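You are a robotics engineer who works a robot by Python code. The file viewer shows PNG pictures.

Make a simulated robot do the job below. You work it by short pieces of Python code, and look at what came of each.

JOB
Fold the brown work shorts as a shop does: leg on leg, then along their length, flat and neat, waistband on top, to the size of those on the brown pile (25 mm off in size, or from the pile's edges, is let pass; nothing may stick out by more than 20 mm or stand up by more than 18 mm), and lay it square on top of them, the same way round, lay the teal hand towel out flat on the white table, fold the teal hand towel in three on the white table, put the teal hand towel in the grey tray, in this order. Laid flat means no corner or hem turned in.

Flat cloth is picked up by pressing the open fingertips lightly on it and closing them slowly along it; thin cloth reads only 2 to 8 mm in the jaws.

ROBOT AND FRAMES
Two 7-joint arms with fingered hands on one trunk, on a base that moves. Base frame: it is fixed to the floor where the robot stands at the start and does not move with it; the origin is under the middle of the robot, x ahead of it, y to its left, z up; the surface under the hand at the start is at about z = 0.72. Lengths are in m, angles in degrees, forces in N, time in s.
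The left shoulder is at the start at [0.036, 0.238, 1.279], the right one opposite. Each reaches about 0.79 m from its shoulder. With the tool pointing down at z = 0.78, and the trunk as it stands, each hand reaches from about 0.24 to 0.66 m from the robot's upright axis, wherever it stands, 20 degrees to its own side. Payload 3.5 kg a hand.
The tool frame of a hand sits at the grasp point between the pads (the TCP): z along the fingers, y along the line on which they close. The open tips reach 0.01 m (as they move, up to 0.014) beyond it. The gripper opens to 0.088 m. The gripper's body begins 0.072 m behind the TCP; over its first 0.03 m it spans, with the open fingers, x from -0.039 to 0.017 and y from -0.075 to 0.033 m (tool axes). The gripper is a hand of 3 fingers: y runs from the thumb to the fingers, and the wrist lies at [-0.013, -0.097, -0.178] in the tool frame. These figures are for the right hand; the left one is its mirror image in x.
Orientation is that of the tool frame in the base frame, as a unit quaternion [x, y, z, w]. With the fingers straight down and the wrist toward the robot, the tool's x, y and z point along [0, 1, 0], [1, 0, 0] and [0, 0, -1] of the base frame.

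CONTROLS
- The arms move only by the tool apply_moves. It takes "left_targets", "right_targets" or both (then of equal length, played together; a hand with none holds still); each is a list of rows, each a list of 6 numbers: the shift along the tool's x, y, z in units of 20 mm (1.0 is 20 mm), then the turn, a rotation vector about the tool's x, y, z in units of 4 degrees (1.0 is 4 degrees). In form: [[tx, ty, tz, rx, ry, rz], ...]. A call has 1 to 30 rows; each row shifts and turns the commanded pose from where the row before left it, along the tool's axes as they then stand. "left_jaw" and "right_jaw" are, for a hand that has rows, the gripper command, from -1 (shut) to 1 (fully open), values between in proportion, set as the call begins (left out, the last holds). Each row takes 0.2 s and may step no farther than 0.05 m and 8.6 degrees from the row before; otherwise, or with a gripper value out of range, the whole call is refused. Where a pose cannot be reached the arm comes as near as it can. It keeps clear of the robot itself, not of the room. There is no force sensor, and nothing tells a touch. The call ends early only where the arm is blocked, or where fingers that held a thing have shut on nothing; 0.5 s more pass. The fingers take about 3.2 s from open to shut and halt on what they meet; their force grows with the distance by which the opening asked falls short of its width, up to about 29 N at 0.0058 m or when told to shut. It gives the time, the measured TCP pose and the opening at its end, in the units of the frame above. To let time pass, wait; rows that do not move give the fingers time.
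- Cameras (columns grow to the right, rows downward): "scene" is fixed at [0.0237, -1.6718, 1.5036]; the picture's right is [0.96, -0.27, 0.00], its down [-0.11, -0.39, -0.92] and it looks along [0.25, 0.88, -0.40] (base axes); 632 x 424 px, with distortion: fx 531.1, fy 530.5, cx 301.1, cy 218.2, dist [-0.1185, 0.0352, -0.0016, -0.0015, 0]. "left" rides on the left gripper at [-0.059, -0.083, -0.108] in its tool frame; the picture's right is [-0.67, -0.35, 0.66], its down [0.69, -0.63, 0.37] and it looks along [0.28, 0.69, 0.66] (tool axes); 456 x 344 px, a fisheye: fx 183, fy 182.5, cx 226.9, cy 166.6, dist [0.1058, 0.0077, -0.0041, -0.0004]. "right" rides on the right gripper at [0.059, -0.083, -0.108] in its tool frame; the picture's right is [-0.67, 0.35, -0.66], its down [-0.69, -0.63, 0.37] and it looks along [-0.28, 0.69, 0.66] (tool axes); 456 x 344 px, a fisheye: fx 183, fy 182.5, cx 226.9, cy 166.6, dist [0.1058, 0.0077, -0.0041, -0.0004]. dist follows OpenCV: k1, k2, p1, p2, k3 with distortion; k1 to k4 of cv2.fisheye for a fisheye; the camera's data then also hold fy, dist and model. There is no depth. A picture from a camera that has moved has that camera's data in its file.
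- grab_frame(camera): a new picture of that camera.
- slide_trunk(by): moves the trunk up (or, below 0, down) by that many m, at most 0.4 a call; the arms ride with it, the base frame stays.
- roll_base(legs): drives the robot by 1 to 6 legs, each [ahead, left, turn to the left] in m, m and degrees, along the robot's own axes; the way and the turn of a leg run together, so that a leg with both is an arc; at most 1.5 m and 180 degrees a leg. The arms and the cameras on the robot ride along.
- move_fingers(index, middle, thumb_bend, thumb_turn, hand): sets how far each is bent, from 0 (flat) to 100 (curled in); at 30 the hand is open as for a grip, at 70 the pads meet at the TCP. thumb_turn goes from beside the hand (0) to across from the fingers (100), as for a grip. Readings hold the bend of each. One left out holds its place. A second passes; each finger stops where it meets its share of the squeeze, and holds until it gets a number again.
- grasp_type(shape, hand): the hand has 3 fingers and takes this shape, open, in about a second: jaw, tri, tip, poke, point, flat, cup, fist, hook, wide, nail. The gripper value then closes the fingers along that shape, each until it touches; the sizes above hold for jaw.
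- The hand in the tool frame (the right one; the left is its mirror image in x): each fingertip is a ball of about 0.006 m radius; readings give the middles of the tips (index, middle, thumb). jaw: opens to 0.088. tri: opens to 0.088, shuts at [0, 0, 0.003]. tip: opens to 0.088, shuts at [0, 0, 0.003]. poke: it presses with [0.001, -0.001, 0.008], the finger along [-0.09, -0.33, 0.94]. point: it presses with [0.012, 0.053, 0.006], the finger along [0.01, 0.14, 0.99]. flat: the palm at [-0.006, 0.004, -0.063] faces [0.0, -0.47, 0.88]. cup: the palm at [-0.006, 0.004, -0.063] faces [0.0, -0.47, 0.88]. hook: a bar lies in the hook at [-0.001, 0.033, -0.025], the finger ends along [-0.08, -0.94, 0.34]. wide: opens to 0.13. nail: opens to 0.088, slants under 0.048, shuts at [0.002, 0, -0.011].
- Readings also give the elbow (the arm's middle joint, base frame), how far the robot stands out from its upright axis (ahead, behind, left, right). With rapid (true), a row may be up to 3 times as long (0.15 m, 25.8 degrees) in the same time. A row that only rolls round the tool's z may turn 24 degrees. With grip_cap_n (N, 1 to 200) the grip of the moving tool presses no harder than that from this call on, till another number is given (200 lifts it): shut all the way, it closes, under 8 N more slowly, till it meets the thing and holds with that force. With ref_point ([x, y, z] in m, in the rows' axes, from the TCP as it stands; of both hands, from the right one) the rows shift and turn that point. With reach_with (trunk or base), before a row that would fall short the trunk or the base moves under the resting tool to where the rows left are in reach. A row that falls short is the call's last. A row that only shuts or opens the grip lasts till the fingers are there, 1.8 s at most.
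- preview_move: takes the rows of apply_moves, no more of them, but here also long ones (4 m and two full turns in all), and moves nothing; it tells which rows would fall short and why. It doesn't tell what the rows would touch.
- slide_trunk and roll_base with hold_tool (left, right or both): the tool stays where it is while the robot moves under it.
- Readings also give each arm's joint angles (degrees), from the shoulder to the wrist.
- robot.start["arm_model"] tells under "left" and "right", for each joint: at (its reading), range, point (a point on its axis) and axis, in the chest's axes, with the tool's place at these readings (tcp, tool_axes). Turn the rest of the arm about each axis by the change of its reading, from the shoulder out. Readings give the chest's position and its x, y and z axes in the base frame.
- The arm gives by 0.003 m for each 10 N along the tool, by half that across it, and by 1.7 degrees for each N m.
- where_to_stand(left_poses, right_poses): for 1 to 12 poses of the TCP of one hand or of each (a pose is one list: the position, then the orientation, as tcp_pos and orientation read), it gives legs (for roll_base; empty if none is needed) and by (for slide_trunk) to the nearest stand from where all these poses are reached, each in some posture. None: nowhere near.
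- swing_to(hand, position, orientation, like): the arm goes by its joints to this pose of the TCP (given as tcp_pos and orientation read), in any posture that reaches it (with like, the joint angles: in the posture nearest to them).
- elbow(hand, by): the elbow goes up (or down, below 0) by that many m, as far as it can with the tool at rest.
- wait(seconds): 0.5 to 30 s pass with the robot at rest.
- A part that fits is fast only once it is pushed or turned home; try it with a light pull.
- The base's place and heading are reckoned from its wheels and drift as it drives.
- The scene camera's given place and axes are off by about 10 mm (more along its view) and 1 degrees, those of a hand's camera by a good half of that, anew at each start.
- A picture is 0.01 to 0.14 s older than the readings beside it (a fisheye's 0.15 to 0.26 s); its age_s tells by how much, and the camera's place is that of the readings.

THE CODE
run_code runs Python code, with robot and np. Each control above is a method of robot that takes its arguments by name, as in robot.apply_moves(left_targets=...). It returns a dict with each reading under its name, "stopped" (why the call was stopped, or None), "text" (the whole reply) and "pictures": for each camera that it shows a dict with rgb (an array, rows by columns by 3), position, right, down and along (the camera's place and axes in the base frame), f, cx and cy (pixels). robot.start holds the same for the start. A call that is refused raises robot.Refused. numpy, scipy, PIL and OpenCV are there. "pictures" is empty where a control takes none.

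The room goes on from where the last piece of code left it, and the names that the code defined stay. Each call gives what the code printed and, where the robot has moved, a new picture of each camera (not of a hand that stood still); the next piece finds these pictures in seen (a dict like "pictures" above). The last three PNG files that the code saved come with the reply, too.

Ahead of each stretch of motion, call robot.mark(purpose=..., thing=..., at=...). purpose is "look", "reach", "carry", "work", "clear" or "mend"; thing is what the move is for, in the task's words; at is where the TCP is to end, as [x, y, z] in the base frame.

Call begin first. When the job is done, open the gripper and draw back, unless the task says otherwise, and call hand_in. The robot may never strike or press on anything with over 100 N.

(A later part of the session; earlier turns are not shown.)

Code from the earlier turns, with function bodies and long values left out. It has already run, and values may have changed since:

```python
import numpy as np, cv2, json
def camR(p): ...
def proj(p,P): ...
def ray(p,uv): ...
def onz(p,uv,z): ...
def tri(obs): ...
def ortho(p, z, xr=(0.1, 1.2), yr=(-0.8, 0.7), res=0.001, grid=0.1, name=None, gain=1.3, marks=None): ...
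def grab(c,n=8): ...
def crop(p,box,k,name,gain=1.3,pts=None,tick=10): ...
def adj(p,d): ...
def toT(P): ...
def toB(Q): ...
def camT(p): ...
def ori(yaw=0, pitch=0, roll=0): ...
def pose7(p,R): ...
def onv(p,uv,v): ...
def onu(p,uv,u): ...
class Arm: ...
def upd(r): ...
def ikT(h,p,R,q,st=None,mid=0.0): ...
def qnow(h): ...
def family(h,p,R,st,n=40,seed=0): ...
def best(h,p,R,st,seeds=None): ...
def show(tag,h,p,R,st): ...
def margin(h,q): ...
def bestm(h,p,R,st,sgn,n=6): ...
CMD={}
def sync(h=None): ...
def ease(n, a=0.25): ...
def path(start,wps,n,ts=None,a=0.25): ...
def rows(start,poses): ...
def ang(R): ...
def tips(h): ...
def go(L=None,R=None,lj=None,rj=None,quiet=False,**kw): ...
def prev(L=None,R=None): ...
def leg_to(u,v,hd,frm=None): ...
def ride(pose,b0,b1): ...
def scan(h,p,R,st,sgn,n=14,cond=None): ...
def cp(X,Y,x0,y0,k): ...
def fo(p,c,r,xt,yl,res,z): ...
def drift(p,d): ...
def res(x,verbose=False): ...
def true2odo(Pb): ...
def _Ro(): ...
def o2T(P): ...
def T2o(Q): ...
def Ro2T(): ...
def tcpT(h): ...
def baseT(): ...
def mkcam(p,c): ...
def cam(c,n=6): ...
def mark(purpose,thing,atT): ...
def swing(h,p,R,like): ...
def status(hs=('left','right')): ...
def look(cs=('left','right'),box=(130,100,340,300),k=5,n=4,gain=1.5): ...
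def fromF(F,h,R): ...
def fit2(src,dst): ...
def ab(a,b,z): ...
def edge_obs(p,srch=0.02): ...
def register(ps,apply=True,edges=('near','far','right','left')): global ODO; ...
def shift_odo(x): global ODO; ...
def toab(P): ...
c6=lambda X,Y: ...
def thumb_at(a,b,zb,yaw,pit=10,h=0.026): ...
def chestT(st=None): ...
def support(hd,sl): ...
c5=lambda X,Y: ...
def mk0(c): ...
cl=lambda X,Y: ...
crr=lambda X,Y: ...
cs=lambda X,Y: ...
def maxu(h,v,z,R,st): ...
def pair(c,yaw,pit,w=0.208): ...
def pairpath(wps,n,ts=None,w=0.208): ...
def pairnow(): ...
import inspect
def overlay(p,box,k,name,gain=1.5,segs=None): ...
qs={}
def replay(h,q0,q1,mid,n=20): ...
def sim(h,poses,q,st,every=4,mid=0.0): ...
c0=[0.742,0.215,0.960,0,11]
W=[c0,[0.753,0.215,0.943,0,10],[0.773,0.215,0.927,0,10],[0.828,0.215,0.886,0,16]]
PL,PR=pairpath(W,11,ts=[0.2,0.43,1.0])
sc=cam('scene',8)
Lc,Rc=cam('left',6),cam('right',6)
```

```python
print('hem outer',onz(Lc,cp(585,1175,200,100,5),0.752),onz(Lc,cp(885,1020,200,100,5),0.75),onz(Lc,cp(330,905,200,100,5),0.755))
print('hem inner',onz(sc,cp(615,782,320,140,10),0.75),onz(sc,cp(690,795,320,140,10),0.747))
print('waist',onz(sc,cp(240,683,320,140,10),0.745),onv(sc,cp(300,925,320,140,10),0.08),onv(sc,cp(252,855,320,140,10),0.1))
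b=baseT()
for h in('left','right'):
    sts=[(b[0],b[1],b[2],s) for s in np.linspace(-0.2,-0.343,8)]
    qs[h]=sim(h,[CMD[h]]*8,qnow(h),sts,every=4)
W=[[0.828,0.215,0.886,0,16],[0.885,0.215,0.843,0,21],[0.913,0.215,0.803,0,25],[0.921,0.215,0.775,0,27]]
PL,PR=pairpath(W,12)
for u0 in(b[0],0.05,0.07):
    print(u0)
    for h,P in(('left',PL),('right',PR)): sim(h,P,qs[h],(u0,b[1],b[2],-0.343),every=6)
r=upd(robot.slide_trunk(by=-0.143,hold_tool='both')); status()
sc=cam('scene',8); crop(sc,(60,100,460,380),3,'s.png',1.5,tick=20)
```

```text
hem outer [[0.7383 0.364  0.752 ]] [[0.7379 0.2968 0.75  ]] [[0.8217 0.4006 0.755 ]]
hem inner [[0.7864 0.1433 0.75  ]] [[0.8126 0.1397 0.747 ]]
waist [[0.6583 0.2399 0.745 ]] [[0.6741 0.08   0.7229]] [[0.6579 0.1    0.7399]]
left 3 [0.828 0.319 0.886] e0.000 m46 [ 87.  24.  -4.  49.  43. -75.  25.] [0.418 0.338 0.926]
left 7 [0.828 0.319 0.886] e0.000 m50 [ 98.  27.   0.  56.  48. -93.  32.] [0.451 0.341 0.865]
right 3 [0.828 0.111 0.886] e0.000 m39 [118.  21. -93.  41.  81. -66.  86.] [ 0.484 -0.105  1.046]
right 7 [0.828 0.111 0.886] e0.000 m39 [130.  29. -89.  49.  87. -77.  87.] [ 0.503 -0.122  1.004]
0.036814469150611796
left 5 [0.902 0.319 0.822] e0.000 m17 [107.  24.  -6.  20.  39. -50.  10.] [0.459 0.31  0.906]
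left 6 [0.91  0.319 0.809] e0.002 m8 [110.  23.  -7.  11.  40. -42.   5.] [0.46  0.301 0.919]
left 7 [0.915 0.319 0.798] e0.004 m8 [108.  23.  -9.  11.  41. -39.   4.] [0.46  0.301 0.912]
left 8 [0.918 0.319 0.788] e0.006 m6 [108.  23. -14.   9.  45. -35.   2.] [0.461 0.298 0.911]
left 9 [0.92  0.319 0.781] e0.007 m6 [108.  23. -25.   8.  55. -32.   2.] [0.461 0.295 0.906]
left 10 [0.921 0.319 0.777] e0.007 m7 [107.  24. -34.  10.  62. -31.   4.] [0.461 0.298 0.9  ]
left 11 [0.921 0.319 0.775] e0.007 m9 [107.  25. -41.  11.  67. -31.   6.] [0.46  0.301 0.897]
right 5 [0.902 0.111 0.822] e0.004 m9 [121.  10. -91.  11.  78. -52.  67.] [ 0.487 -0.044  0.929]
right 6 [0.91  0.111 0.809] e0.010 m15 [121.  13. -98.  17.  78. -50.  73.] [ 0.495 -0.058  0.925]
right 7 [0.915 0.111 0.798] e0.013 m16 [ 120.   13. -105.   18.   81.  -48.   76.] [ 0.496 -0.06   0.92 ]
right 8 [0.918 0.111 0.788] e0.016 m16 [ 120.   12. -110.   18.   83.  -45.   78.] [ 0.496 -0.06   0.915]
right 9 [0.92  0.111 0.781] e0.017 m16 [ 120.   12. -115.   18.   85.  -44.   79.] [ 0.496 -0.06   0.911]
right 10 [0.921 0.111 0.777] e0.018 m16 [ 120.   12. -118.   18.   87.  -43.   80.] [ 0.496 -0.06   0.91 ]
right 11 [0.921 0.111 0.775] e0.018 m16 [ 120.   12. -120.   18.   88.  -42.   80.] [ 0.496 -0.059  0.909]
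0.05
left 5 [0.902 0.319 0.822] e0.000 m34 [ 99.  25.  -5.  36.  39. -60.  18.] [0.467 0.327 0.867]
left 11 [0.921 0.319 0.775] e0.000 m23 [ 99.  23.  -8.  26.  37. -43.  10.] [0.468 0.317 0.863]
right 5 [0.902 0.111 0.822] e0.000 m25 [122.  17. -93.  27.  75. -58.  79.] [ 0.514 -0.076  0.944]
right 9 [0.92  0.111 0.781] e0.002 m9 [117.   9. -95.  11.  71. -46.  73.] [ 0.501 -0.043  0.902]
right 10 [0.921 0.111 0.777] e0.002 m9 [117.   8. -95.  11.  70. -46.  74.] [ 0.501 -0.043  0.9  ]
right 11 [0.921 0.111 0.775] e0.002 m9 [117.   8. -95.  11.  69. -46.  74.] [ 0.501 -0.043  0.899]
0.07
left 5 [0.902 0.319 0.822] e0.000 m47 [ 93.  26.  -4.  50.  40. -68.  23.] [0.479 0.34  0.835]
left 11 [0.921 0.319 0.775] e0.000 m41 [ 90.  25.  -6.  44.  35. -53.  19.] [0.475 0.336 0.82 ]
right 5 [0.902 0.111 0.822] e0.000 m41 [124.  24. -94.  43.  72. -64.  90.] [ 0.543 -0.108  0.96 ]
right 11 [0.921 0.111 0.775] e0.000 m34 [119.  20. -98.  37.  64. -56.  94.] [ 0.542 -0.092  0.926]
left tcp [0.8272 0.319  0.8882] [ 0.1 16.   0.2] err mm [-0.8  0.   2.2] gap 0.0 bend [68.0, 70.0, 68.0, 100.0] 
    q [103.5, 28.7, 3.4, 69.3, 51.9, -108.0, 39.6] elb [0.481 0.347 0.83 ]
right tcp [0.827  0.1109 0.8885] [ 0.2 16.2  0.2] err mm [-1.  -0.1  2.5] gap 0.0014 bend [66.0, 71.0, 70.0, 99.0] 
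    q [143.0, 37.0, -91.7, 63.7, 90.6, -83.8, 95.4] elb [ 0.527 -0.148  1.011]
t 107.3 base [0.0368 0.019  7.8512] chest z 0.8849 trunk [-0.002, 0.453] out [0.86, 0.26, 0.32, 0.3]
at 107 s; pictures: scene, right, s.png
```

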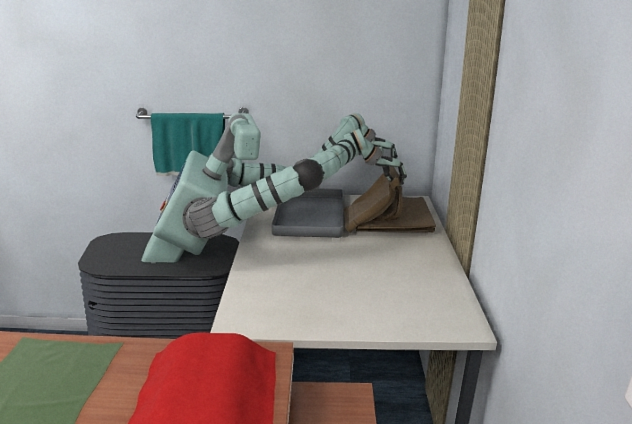

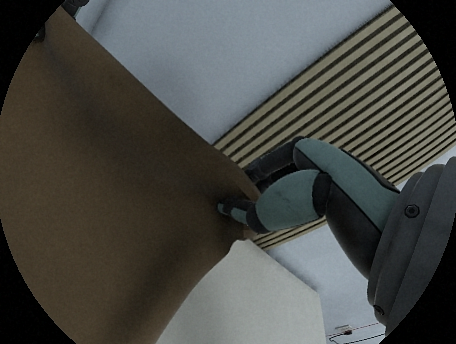

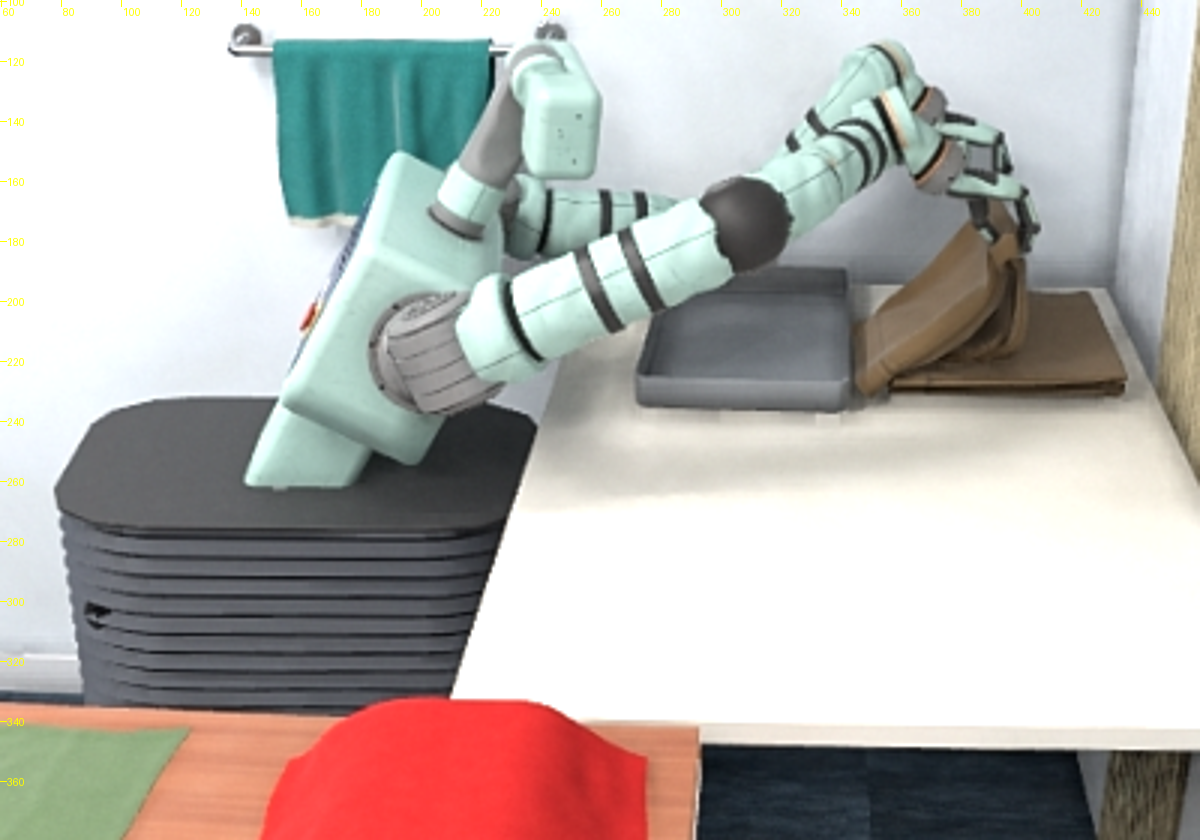

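```python
sync()
c0=pairnow(); print(np.round(c0,4))
W=[c0,[0.893,0.215,0.855,0,17],[0.915,0.215,0.81,0,18],[0.921,0.215,0.775,0,18]]
PL,PR=pairpath(W,12)
for h,P in(('left',PL),('right',PR)): sim(h,P,qnow(h),None,every=3)
for pit in(0,10,18,25,30):
    print(pit,[maxu(h,v,0.79,ori(0,pit),None) for h,v in(('left',0.319),('right',0.111))])
print(chestT())
for X,Y in((57,490),(100,525),(480,535),(535,425),(480,400),(130,400)): print(onz(sc,cp(X,Y,60,100,3),0.667))
```

```text
[ 0.8271  0.215   0.8883 -0.0489 16.    ]
left 2 [0.868 0.319 0.872] e0.000 m51 [108.  29.  -1.  54.  47. -92.  31.] [0.49  0.342 0.85 ]
left 5 [0.907 0.319 0.833] e0.000 m34 [111.  28.  -4.  37.  42. -73.  22.] [0.493 0.33  0.868]
left 8 [0.919 0.319 0.792] e0.000 m28 [110.  27.  -6.  31.  40. -64.  18.] [0.494 0.325 0.86 ]
left 11 [0.921 0.319 0.775] e0.000 m27 [109.  26.  -6.  30.  40. -61.  18.] [0.493 0.324 0.853]
right 2 [0.868 0.111 0.872] e0.000 m31 [139.  31. -91.  49.  88. -77.  85.] [ 0.537 -0.117  0.984]
right 5 [0.907 0.111 0.833] e0.000 m28 [134.  23. -91.  30.  84. -66.  74.] [ 0.536 -0.079  0.946]
right 8 [0.919 0.111 0.792] e0.000 m21 [130.  18. -92.  23.  82. -60.  71.] [ 0.535 -0.063  0.918]
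right 11 [0.921 0.111 0.775] e0.000 m19 [128.  17. -92.  21.  82. -58.  71.] [ 0.534 -0.06   0.908]
0 [0.87, 0.865]
10 [0.905, 0.9]
18 [0.925, 0.92]
25 [0.945, 0.935]
30 [0.955, 0.95]
(array([0.166 , 0.0387, 0.8849]), array([[ 0.8491, -0.1338,  0.5109],
       [ 0.1145,  0.991 ,  0.0695],
       [-0.5156, -0.0005,  0.8568]]))
[[-0.2249 -0.0746  0.667 ]]
[[-0.1455 -0.1476  0.667 ]]
[[ 0.2636 -0.148   0.667 ]]
[[0.2832 0.1082 0.667 ]]
[[0.2059 0.1736 0.667 ]]
[[-0.2298  0.1562  0.667 ]]
at 107 s; pictures: none, as the robot has not moved
```

```python
W=[c0,[0.892,0.215,0.856,0,18],[0.913,0.215,0.815,0,21]]
PL,PR=pairpath(W,11,ts=[0.6,1.0])
go(PL,PR)
sc=cam('scene',8); crop(sc,(325,150,455,245),10,'s.png',1.6)
Lc,Rc=cam('left',6),cam('right',6); crop(Lc,(160,100,456,344),5,'left.png',1.6,tick=20); crop(Rc,(0,100,320,344),4,'right.png',1.6,tick=20)
```

```text
left tcp [0.9144 0.3184 0.8135] [-0.1 20.7 -0.1] err mm [ 1.4 -0.6 -1.5] gap 0.0 bend [68.0, 70.0, 68.0, 100.0] 
    q [107.2, 27.7, -4.4, 41.3, 40.3, -69.3, 22.3] elb [0.487 0.333 0.846]
right tcp [0.9152 0.1113 0.8132] [-0.2 20.8 -0.5] err mm [ 2.2  0.3 -1.8] gap 0.0013 bend [66.0, 71.0, 70.0, 99.0] 
    q [132.0, 23.3, -92.0, 34.1, 77.8, -63.9, 79.5] elb [ 0.536 -0.088  0.938]
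t 110.1 base [0.0368 0.019  7.8512] chest z 0.8848 trunk [-0.002, 0.453] out [0.94, 0.26, 0.31, 0.3]
at 110 s; pictures: scene, right, left, s.png, left.png, right.png
```

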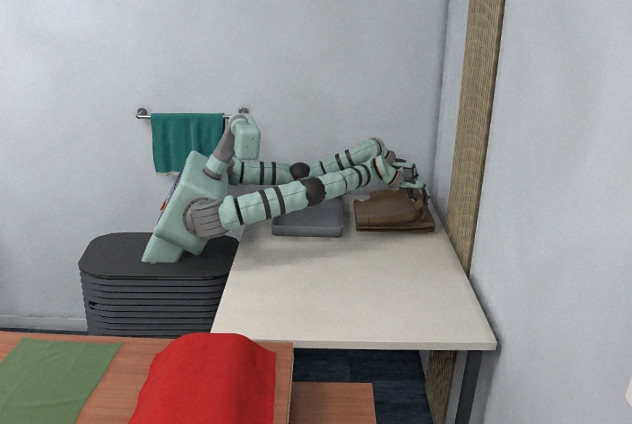

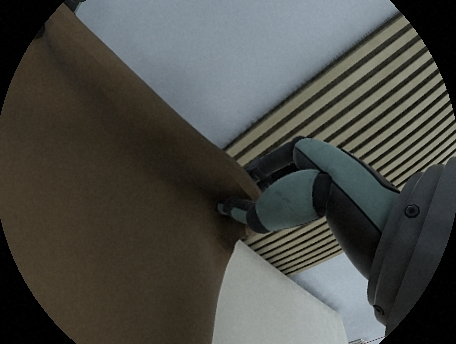

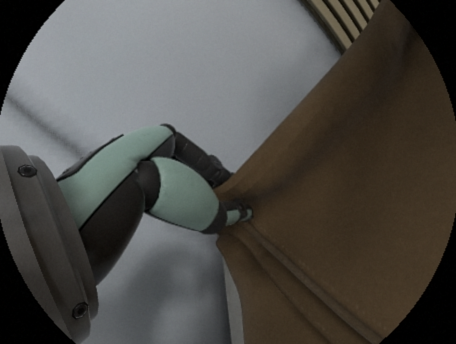

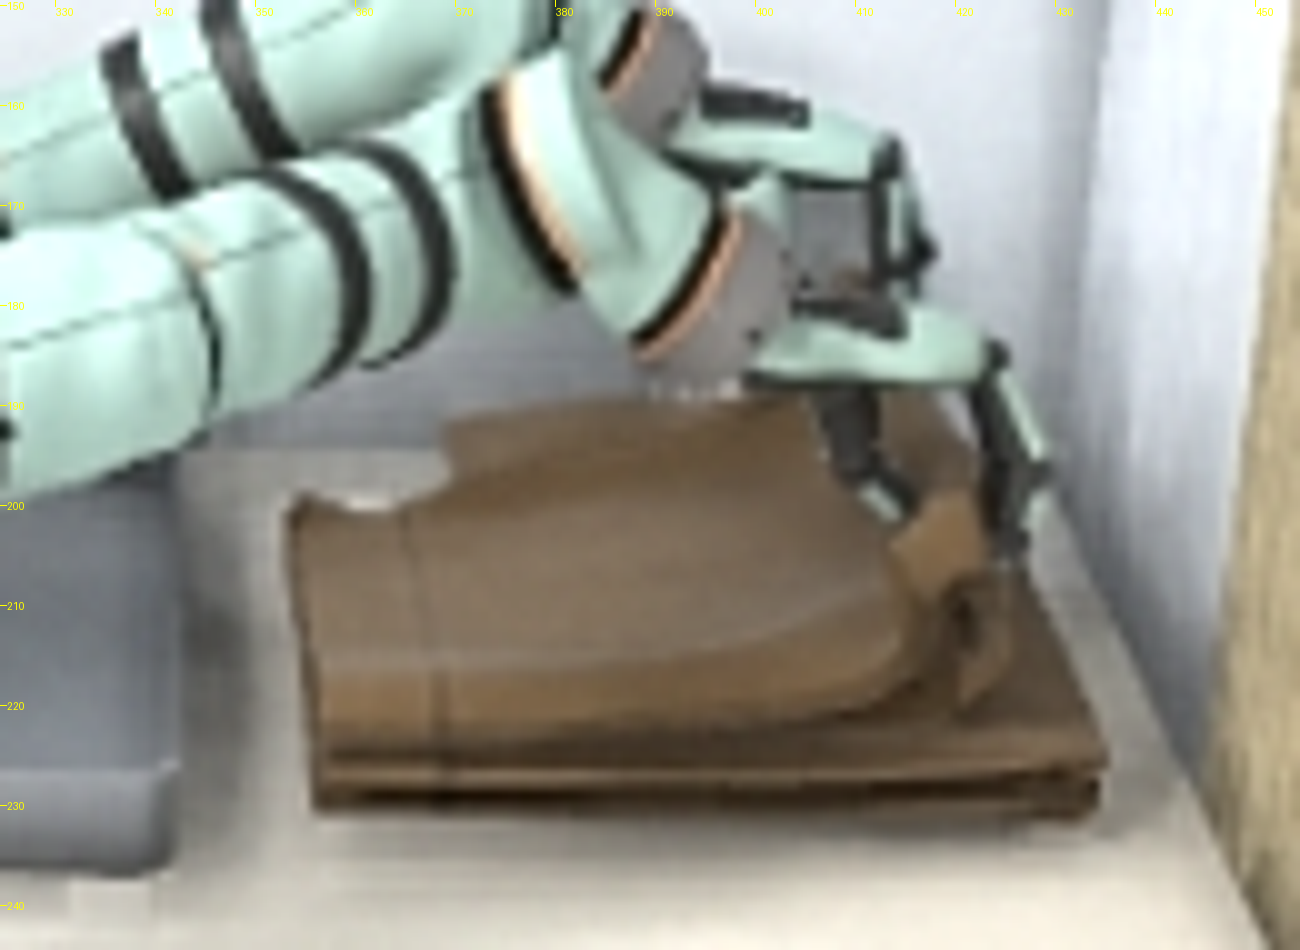

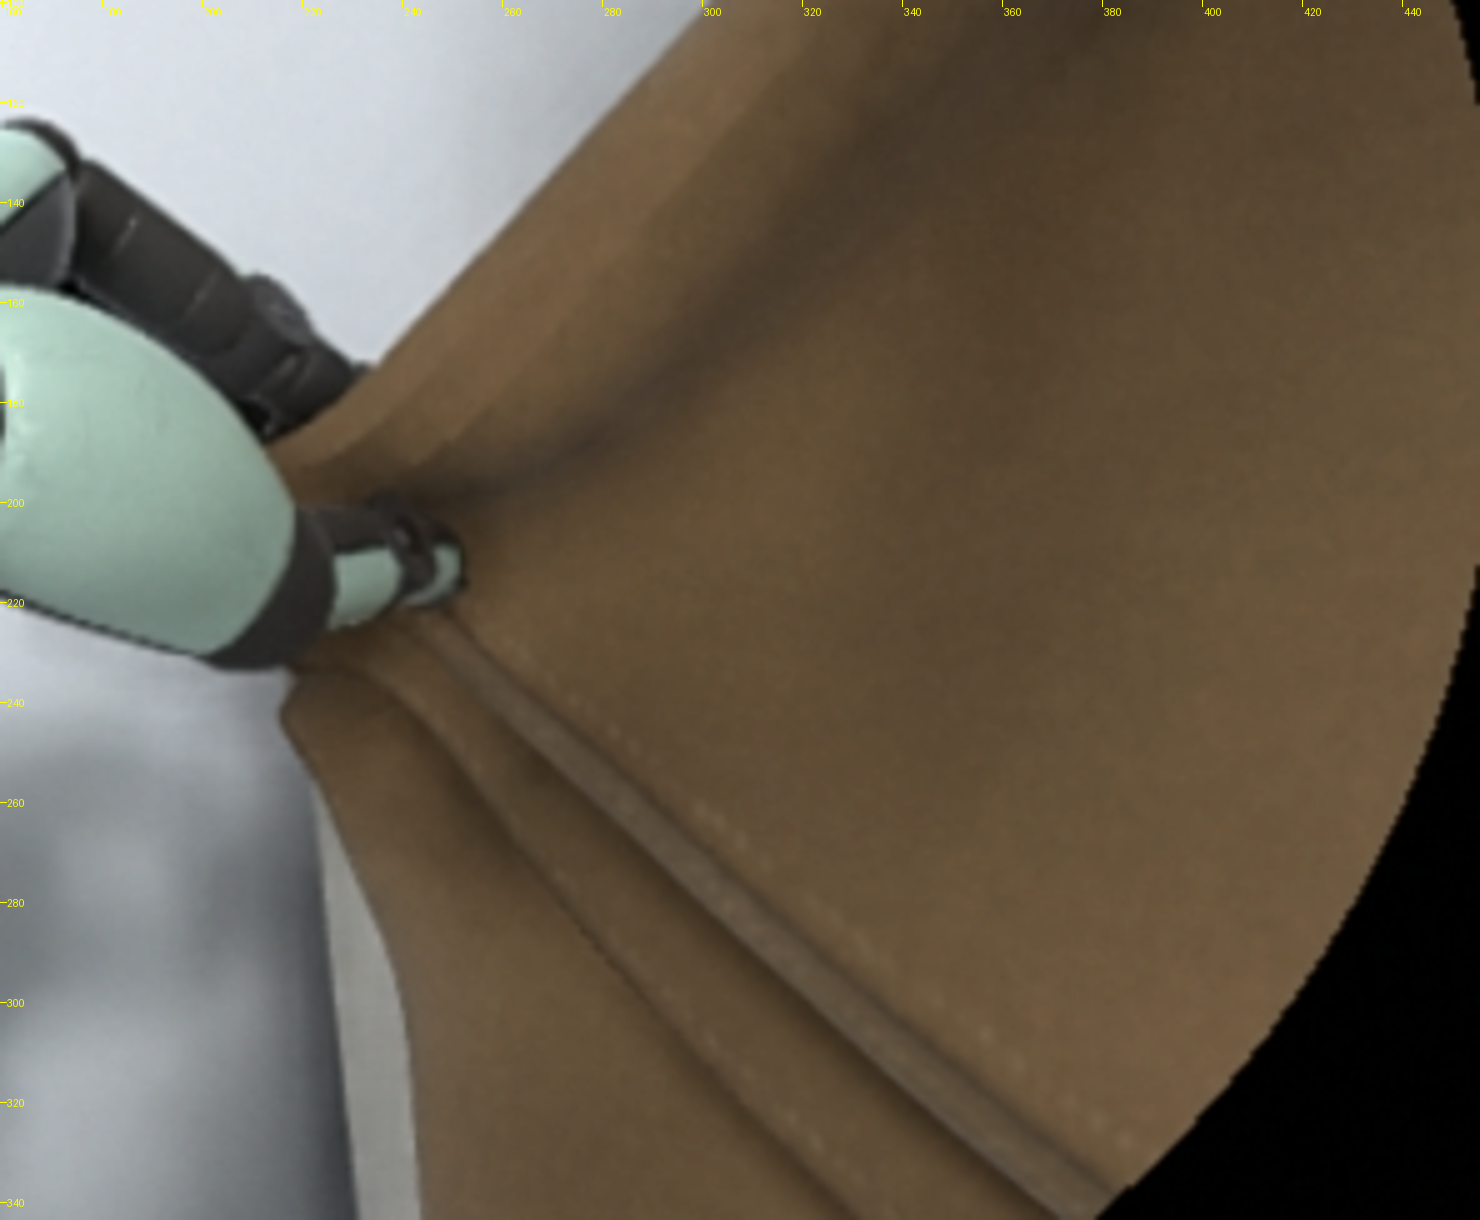

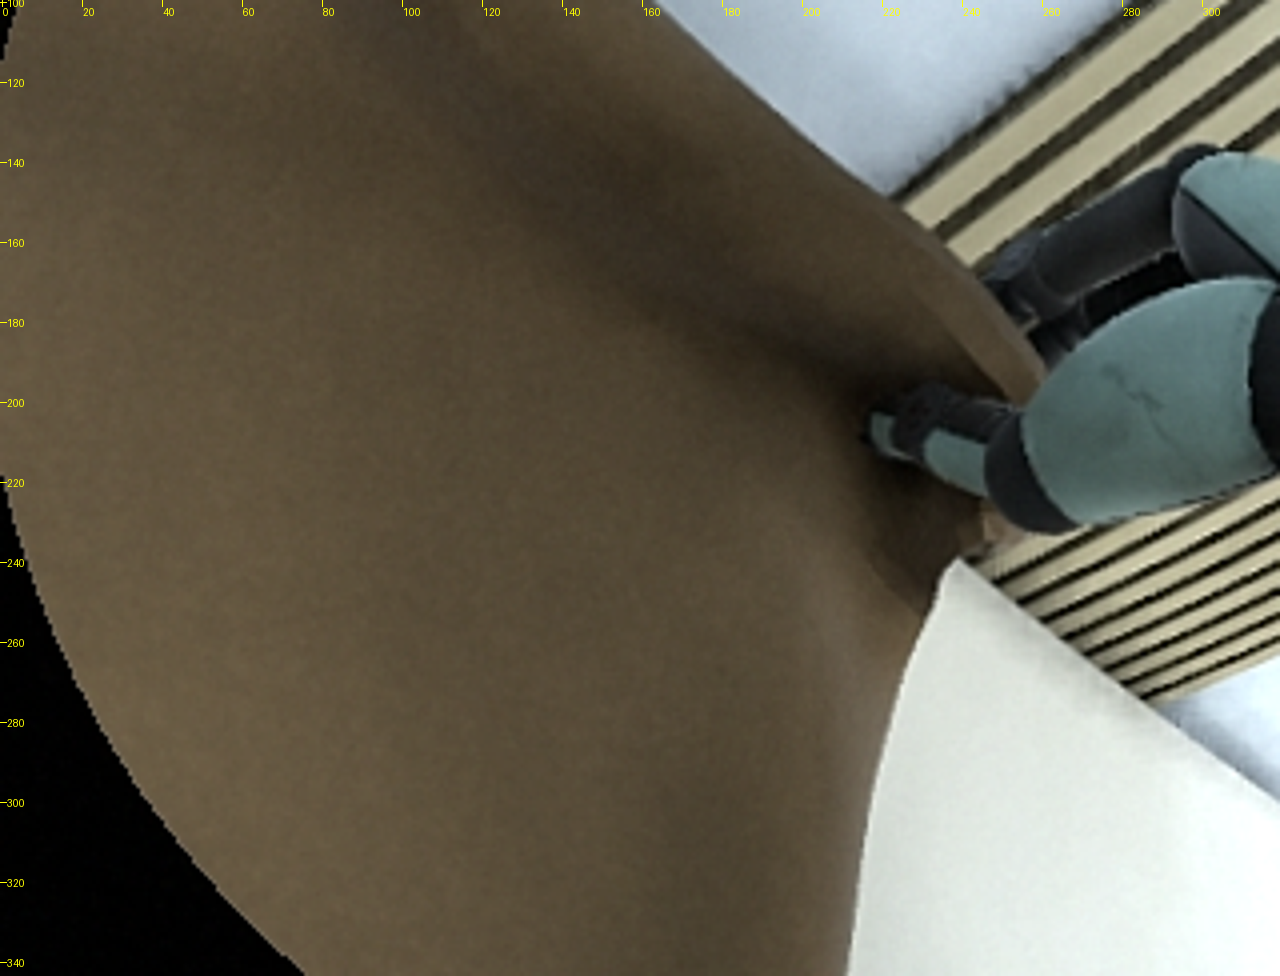

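```python
W=[[0.913,0.215,0.815,0,21],[0.9225,0.215,0.796,0,22],[0.9245,0.215,0.780,0,22]]
PL,PR=pairpath(W,6)
r=go(PL,PR)
sc=cam('scene',8); crop(sc,(325,160,455,245),10,'s0.png',1.6)
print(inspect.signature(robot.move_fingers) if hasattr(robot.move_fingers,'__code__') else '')
```

```text
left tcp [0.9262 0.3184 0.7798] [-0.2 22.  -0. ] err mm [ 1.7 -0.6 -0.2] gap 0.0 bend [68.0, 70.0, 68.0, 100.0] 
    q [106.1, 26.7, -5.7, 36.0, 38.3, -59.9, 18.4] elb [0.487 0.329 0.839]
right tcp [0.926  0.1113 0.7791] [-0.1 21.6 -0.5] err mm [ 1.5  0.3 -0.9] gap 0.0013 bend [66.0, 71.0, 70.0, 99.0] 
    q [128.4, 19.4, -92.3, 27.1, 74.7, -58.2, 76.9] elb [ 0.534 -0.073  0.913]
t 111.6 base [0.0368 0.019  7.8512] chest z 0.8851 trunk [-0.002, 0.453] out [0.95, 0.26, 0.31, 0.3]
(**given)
at 112 s; pictures: scene, right, left, s0.png
```

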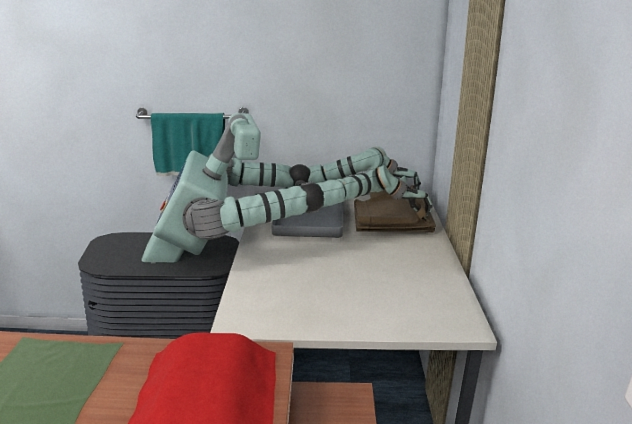

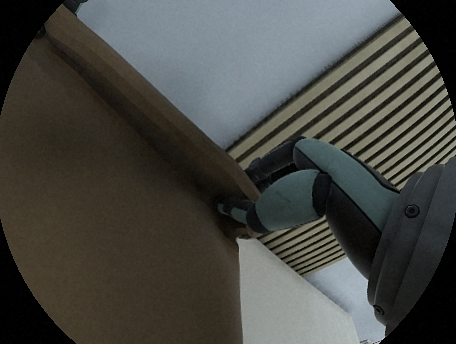

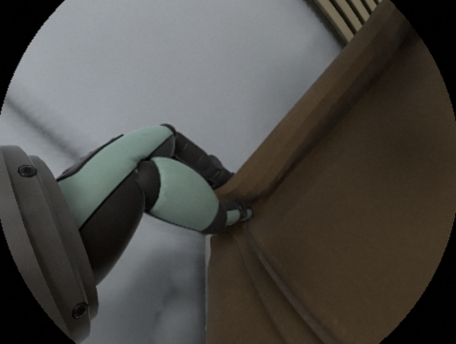

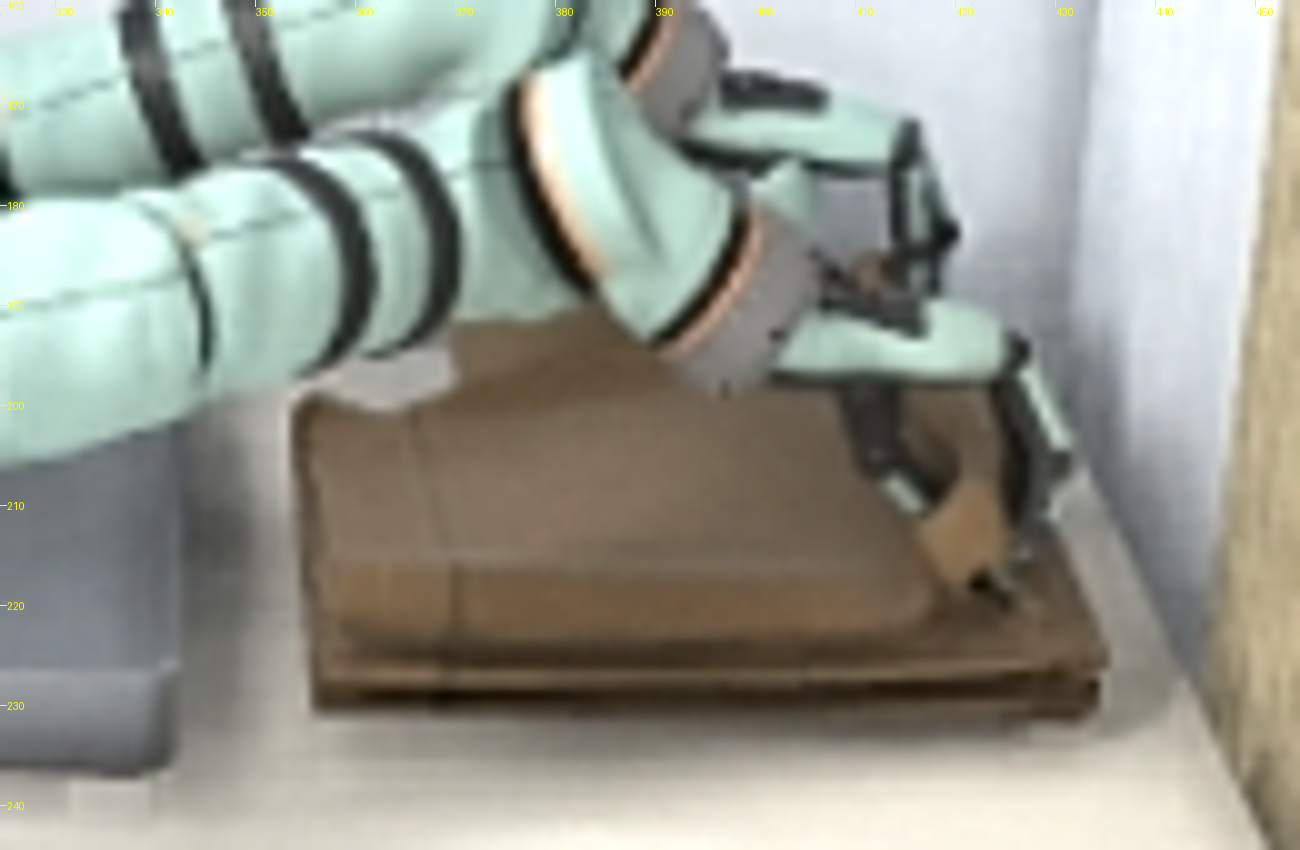

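```python
mark('clear','brown work shorts',[0.88,0.111,0.87])
try:
    r=upd(robot.move_fingers(index=30,middle=30,hand='both')); print(r['text'][:300])
except robot.Refused as e:
    print('refused',e)
    r=upd(robot.move_fingers(index=30,middle=30,hand='right'))
    r=upd(robot.move_fingers(index=30,middle=30,hand='left'))
status()
sc=cam('scene',8); crop(sc,(325,160,455,245),10,'s.png',1.6)
Lc,Rc=cam('left',6),cam('right',6); crop(Lc,(130,20,456,344),4,'left.png',1.6,tick=20); crop(Rc,(0,20,326,344),4,'right.png',1.6,tick=20)
```

```text
refused name a hand and at least one of index, middle, thumb_bend, thumb_turn, and nothing else
left tcp [0.9244 0.3195 0.7786] [-0.2 22.  -0. ] err mm [-0.1  0.5 -1.4] gap 0.016 bend [29.0, 30.0, 100.0, 77.0] 
    q [105.1, 26.9, -5.5, 38.2, 38.4, -61.2, 19.2] elb [0.485 0.331 0.833]
right tcp [0.9267 0.1113 0.7778] [-0.2 21.7 -0.2] err mm [ 2.2  0.3 -2.2] gap 0.0166 bend [29.0, 30.0, 100.0, 77.0] 
    q [128.4, 20.3, -92.8, 29.0, 73.9, -58.2, 78.7] elb [ 0.535 -0.077  0.914]
t 114.6 base [0.0368 0.019  7.8512] chest z 0.8847 trunk [-0.002, 0.453] out [0.98, 0.26, 0.31, 0.3]
at 115 s; pictures: scene, right, left, s.png, left.png, right.png
```

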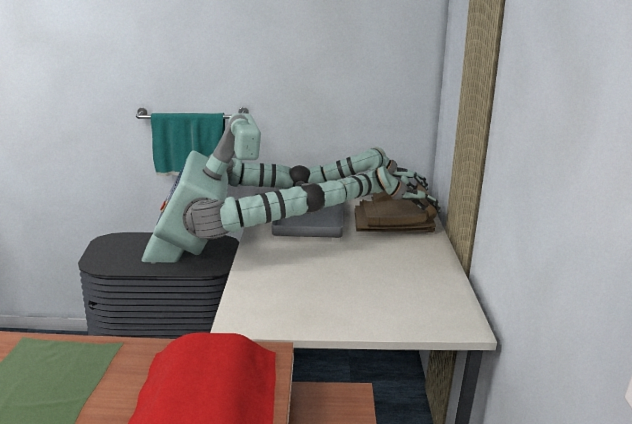

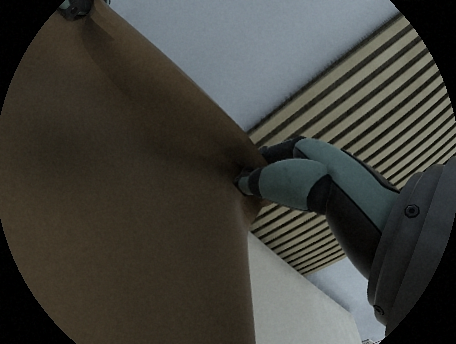

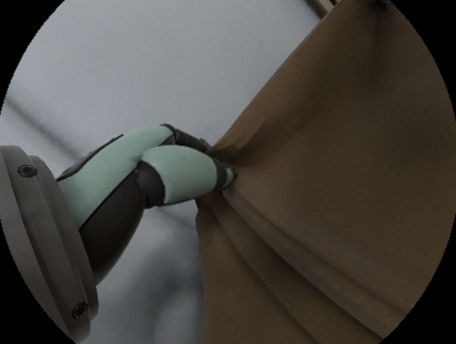

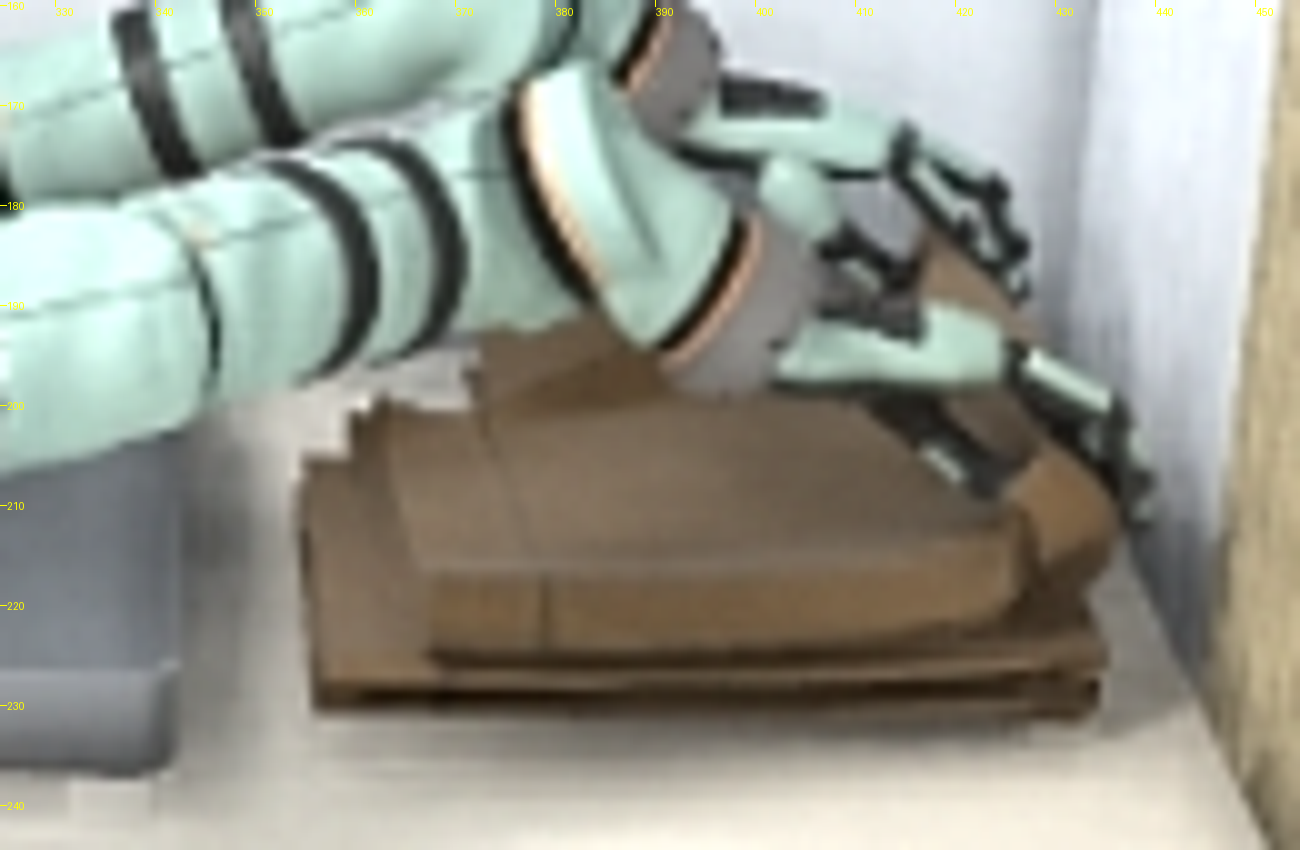

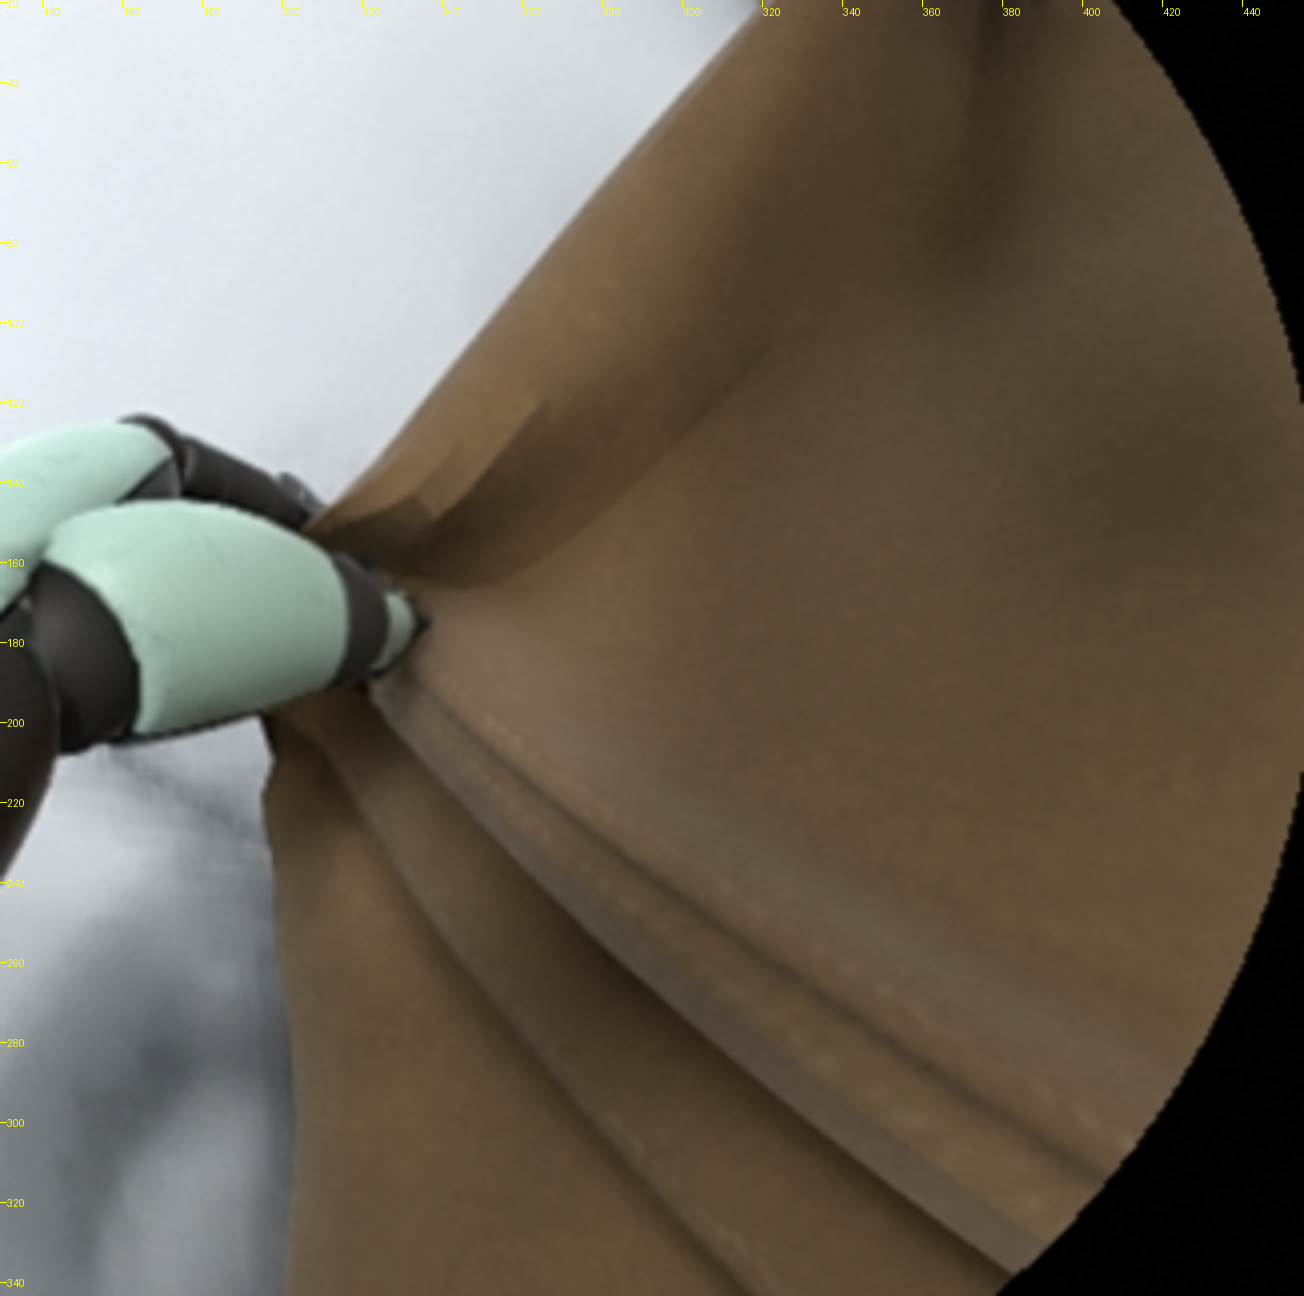

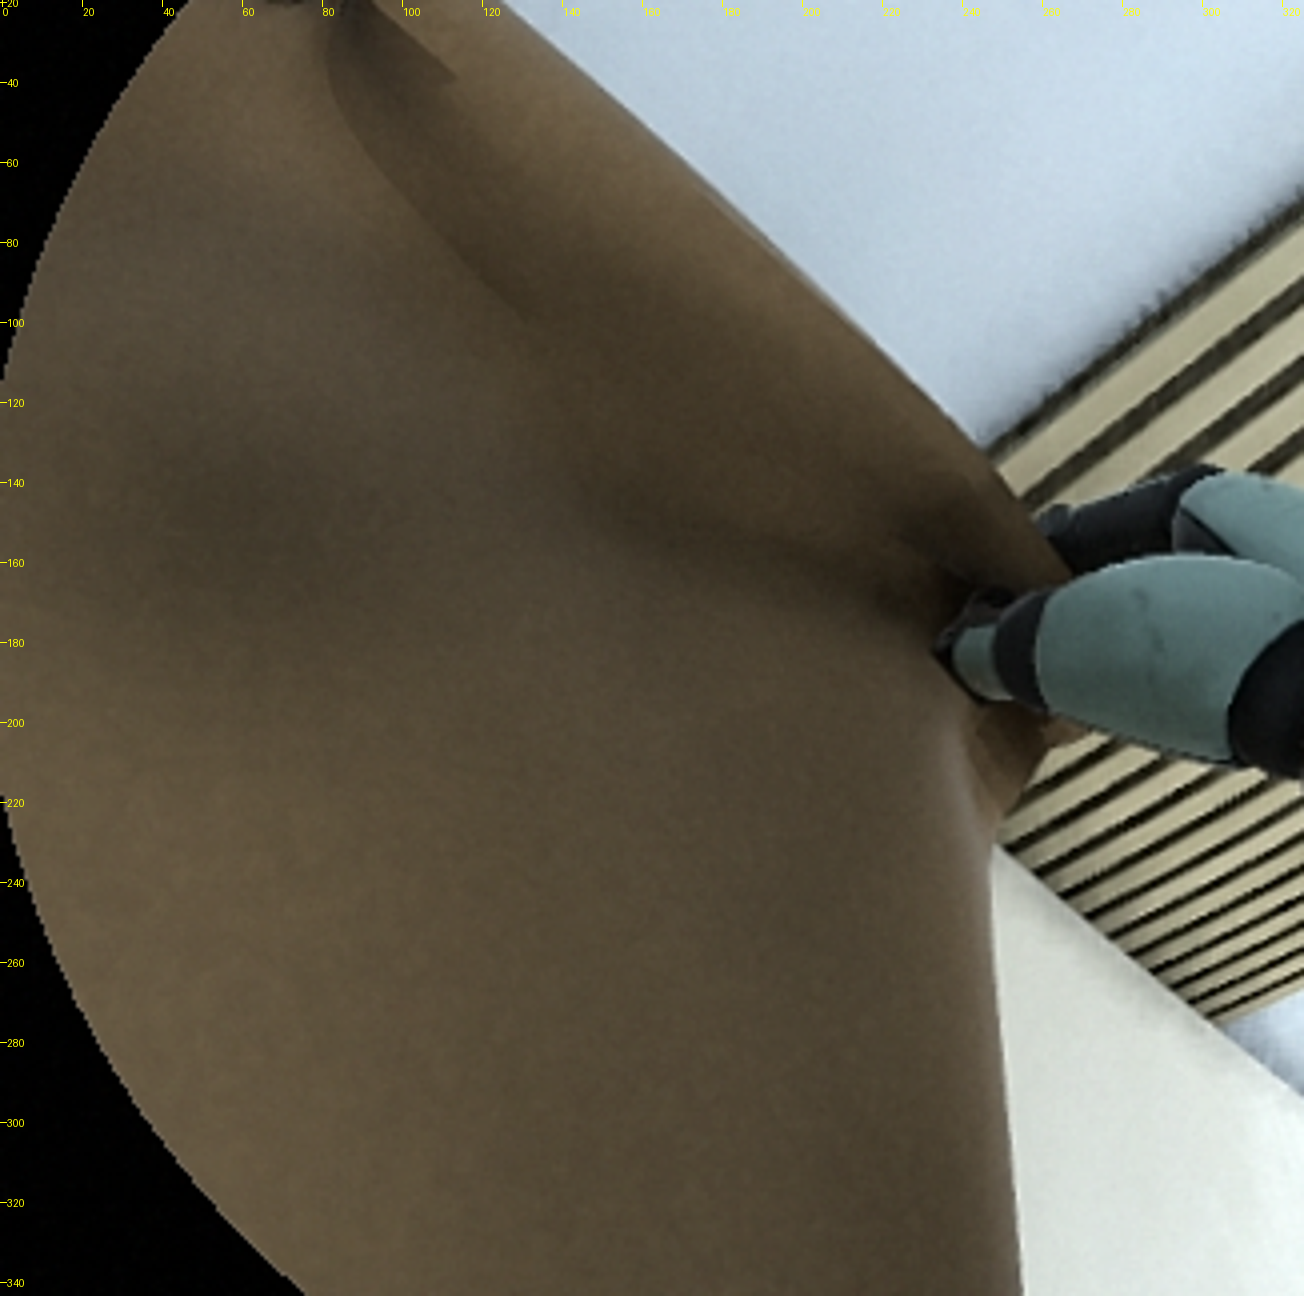

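```python
print(tips('left'),tips('right'))
print('waist edge',onz(sc,cp(425,655,325,160,10),0.748),onz(sc,cp(352,450,325,160,10),0.748))
r=upd(robot.move_fingers(thumb_bend=60,thumb_turn=100,hand='right'))
r=upd(robot.move_fingers(thumb_bend=60,thumb_turn=100,hand='left'))
status(); print(tips('left'),tips('right'))
sc=cam('scene',8); crop(sc,(325,160,455,245),10,'s.png',1.6)
Lc,Rc=cam('left',6),cam('right',6); crop(Lc,(130,20,456,344),4,'left.png',1.6,tick=20); crop(Rc,(0,20,326,344),4,'right.png',1.6,tick=20)
```

```text
[[0.9718 0.314  0.7953]
 [0.9712 0.3292 0.7935]
 [0.9406 0.3124 0.8026]] [[0.9749 0.1163 0.7941]
 [0.9748 0.1023 0.7933]
 [0.9423 0.1173 0.8012]]
waist edge [[0.7331 0.0848 0.748 ]] [[0.7194 0.2664 0.748 ]]
left tcp [0.9244 0.3196 0.7783] [-0.2 22.  -0. ] err mm [-0.1  0.6 -1.7] gap 0.0464 bend [31.0, 30.0, 47.0, 87.0] 
    q [105.1, 26.9, -5.5, 38.0, 38.4, -61.1, 19.2] elb [0.485 0.331 0.833]
right tcp [0.9266 0.1114 0.7781] [-0.1 21.8 -0.1] err mm [ 2.1  0.4 -1.9] gap 0.051 bend [30.0, 30.0, 48.0, 100.0] 
    q [128.4, 20.3, -92.7, 29.0, 73.9, -58.2, 78.7] elb [ 0.535 -0.077  0.914]
t 117.3 base [0.0368 0.019  7.8512] chest z 0.8848 trunk [-0.002, 0.453] out [0.98, 0.26, 0.31, 0.3]
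[[0.9704 0.3152 0.7943]
 [0.9713 0.3293 0.7932]
 [0.914  0.3023 0.7717]] [[0.9725 0.1169 0.7946]
 [0.9746 0.1024 0.7937]
 [0.9121 0.1119 0.769 ]]
at 118 s; pictures: scene, right, left, s.png, left.png, right.png
```

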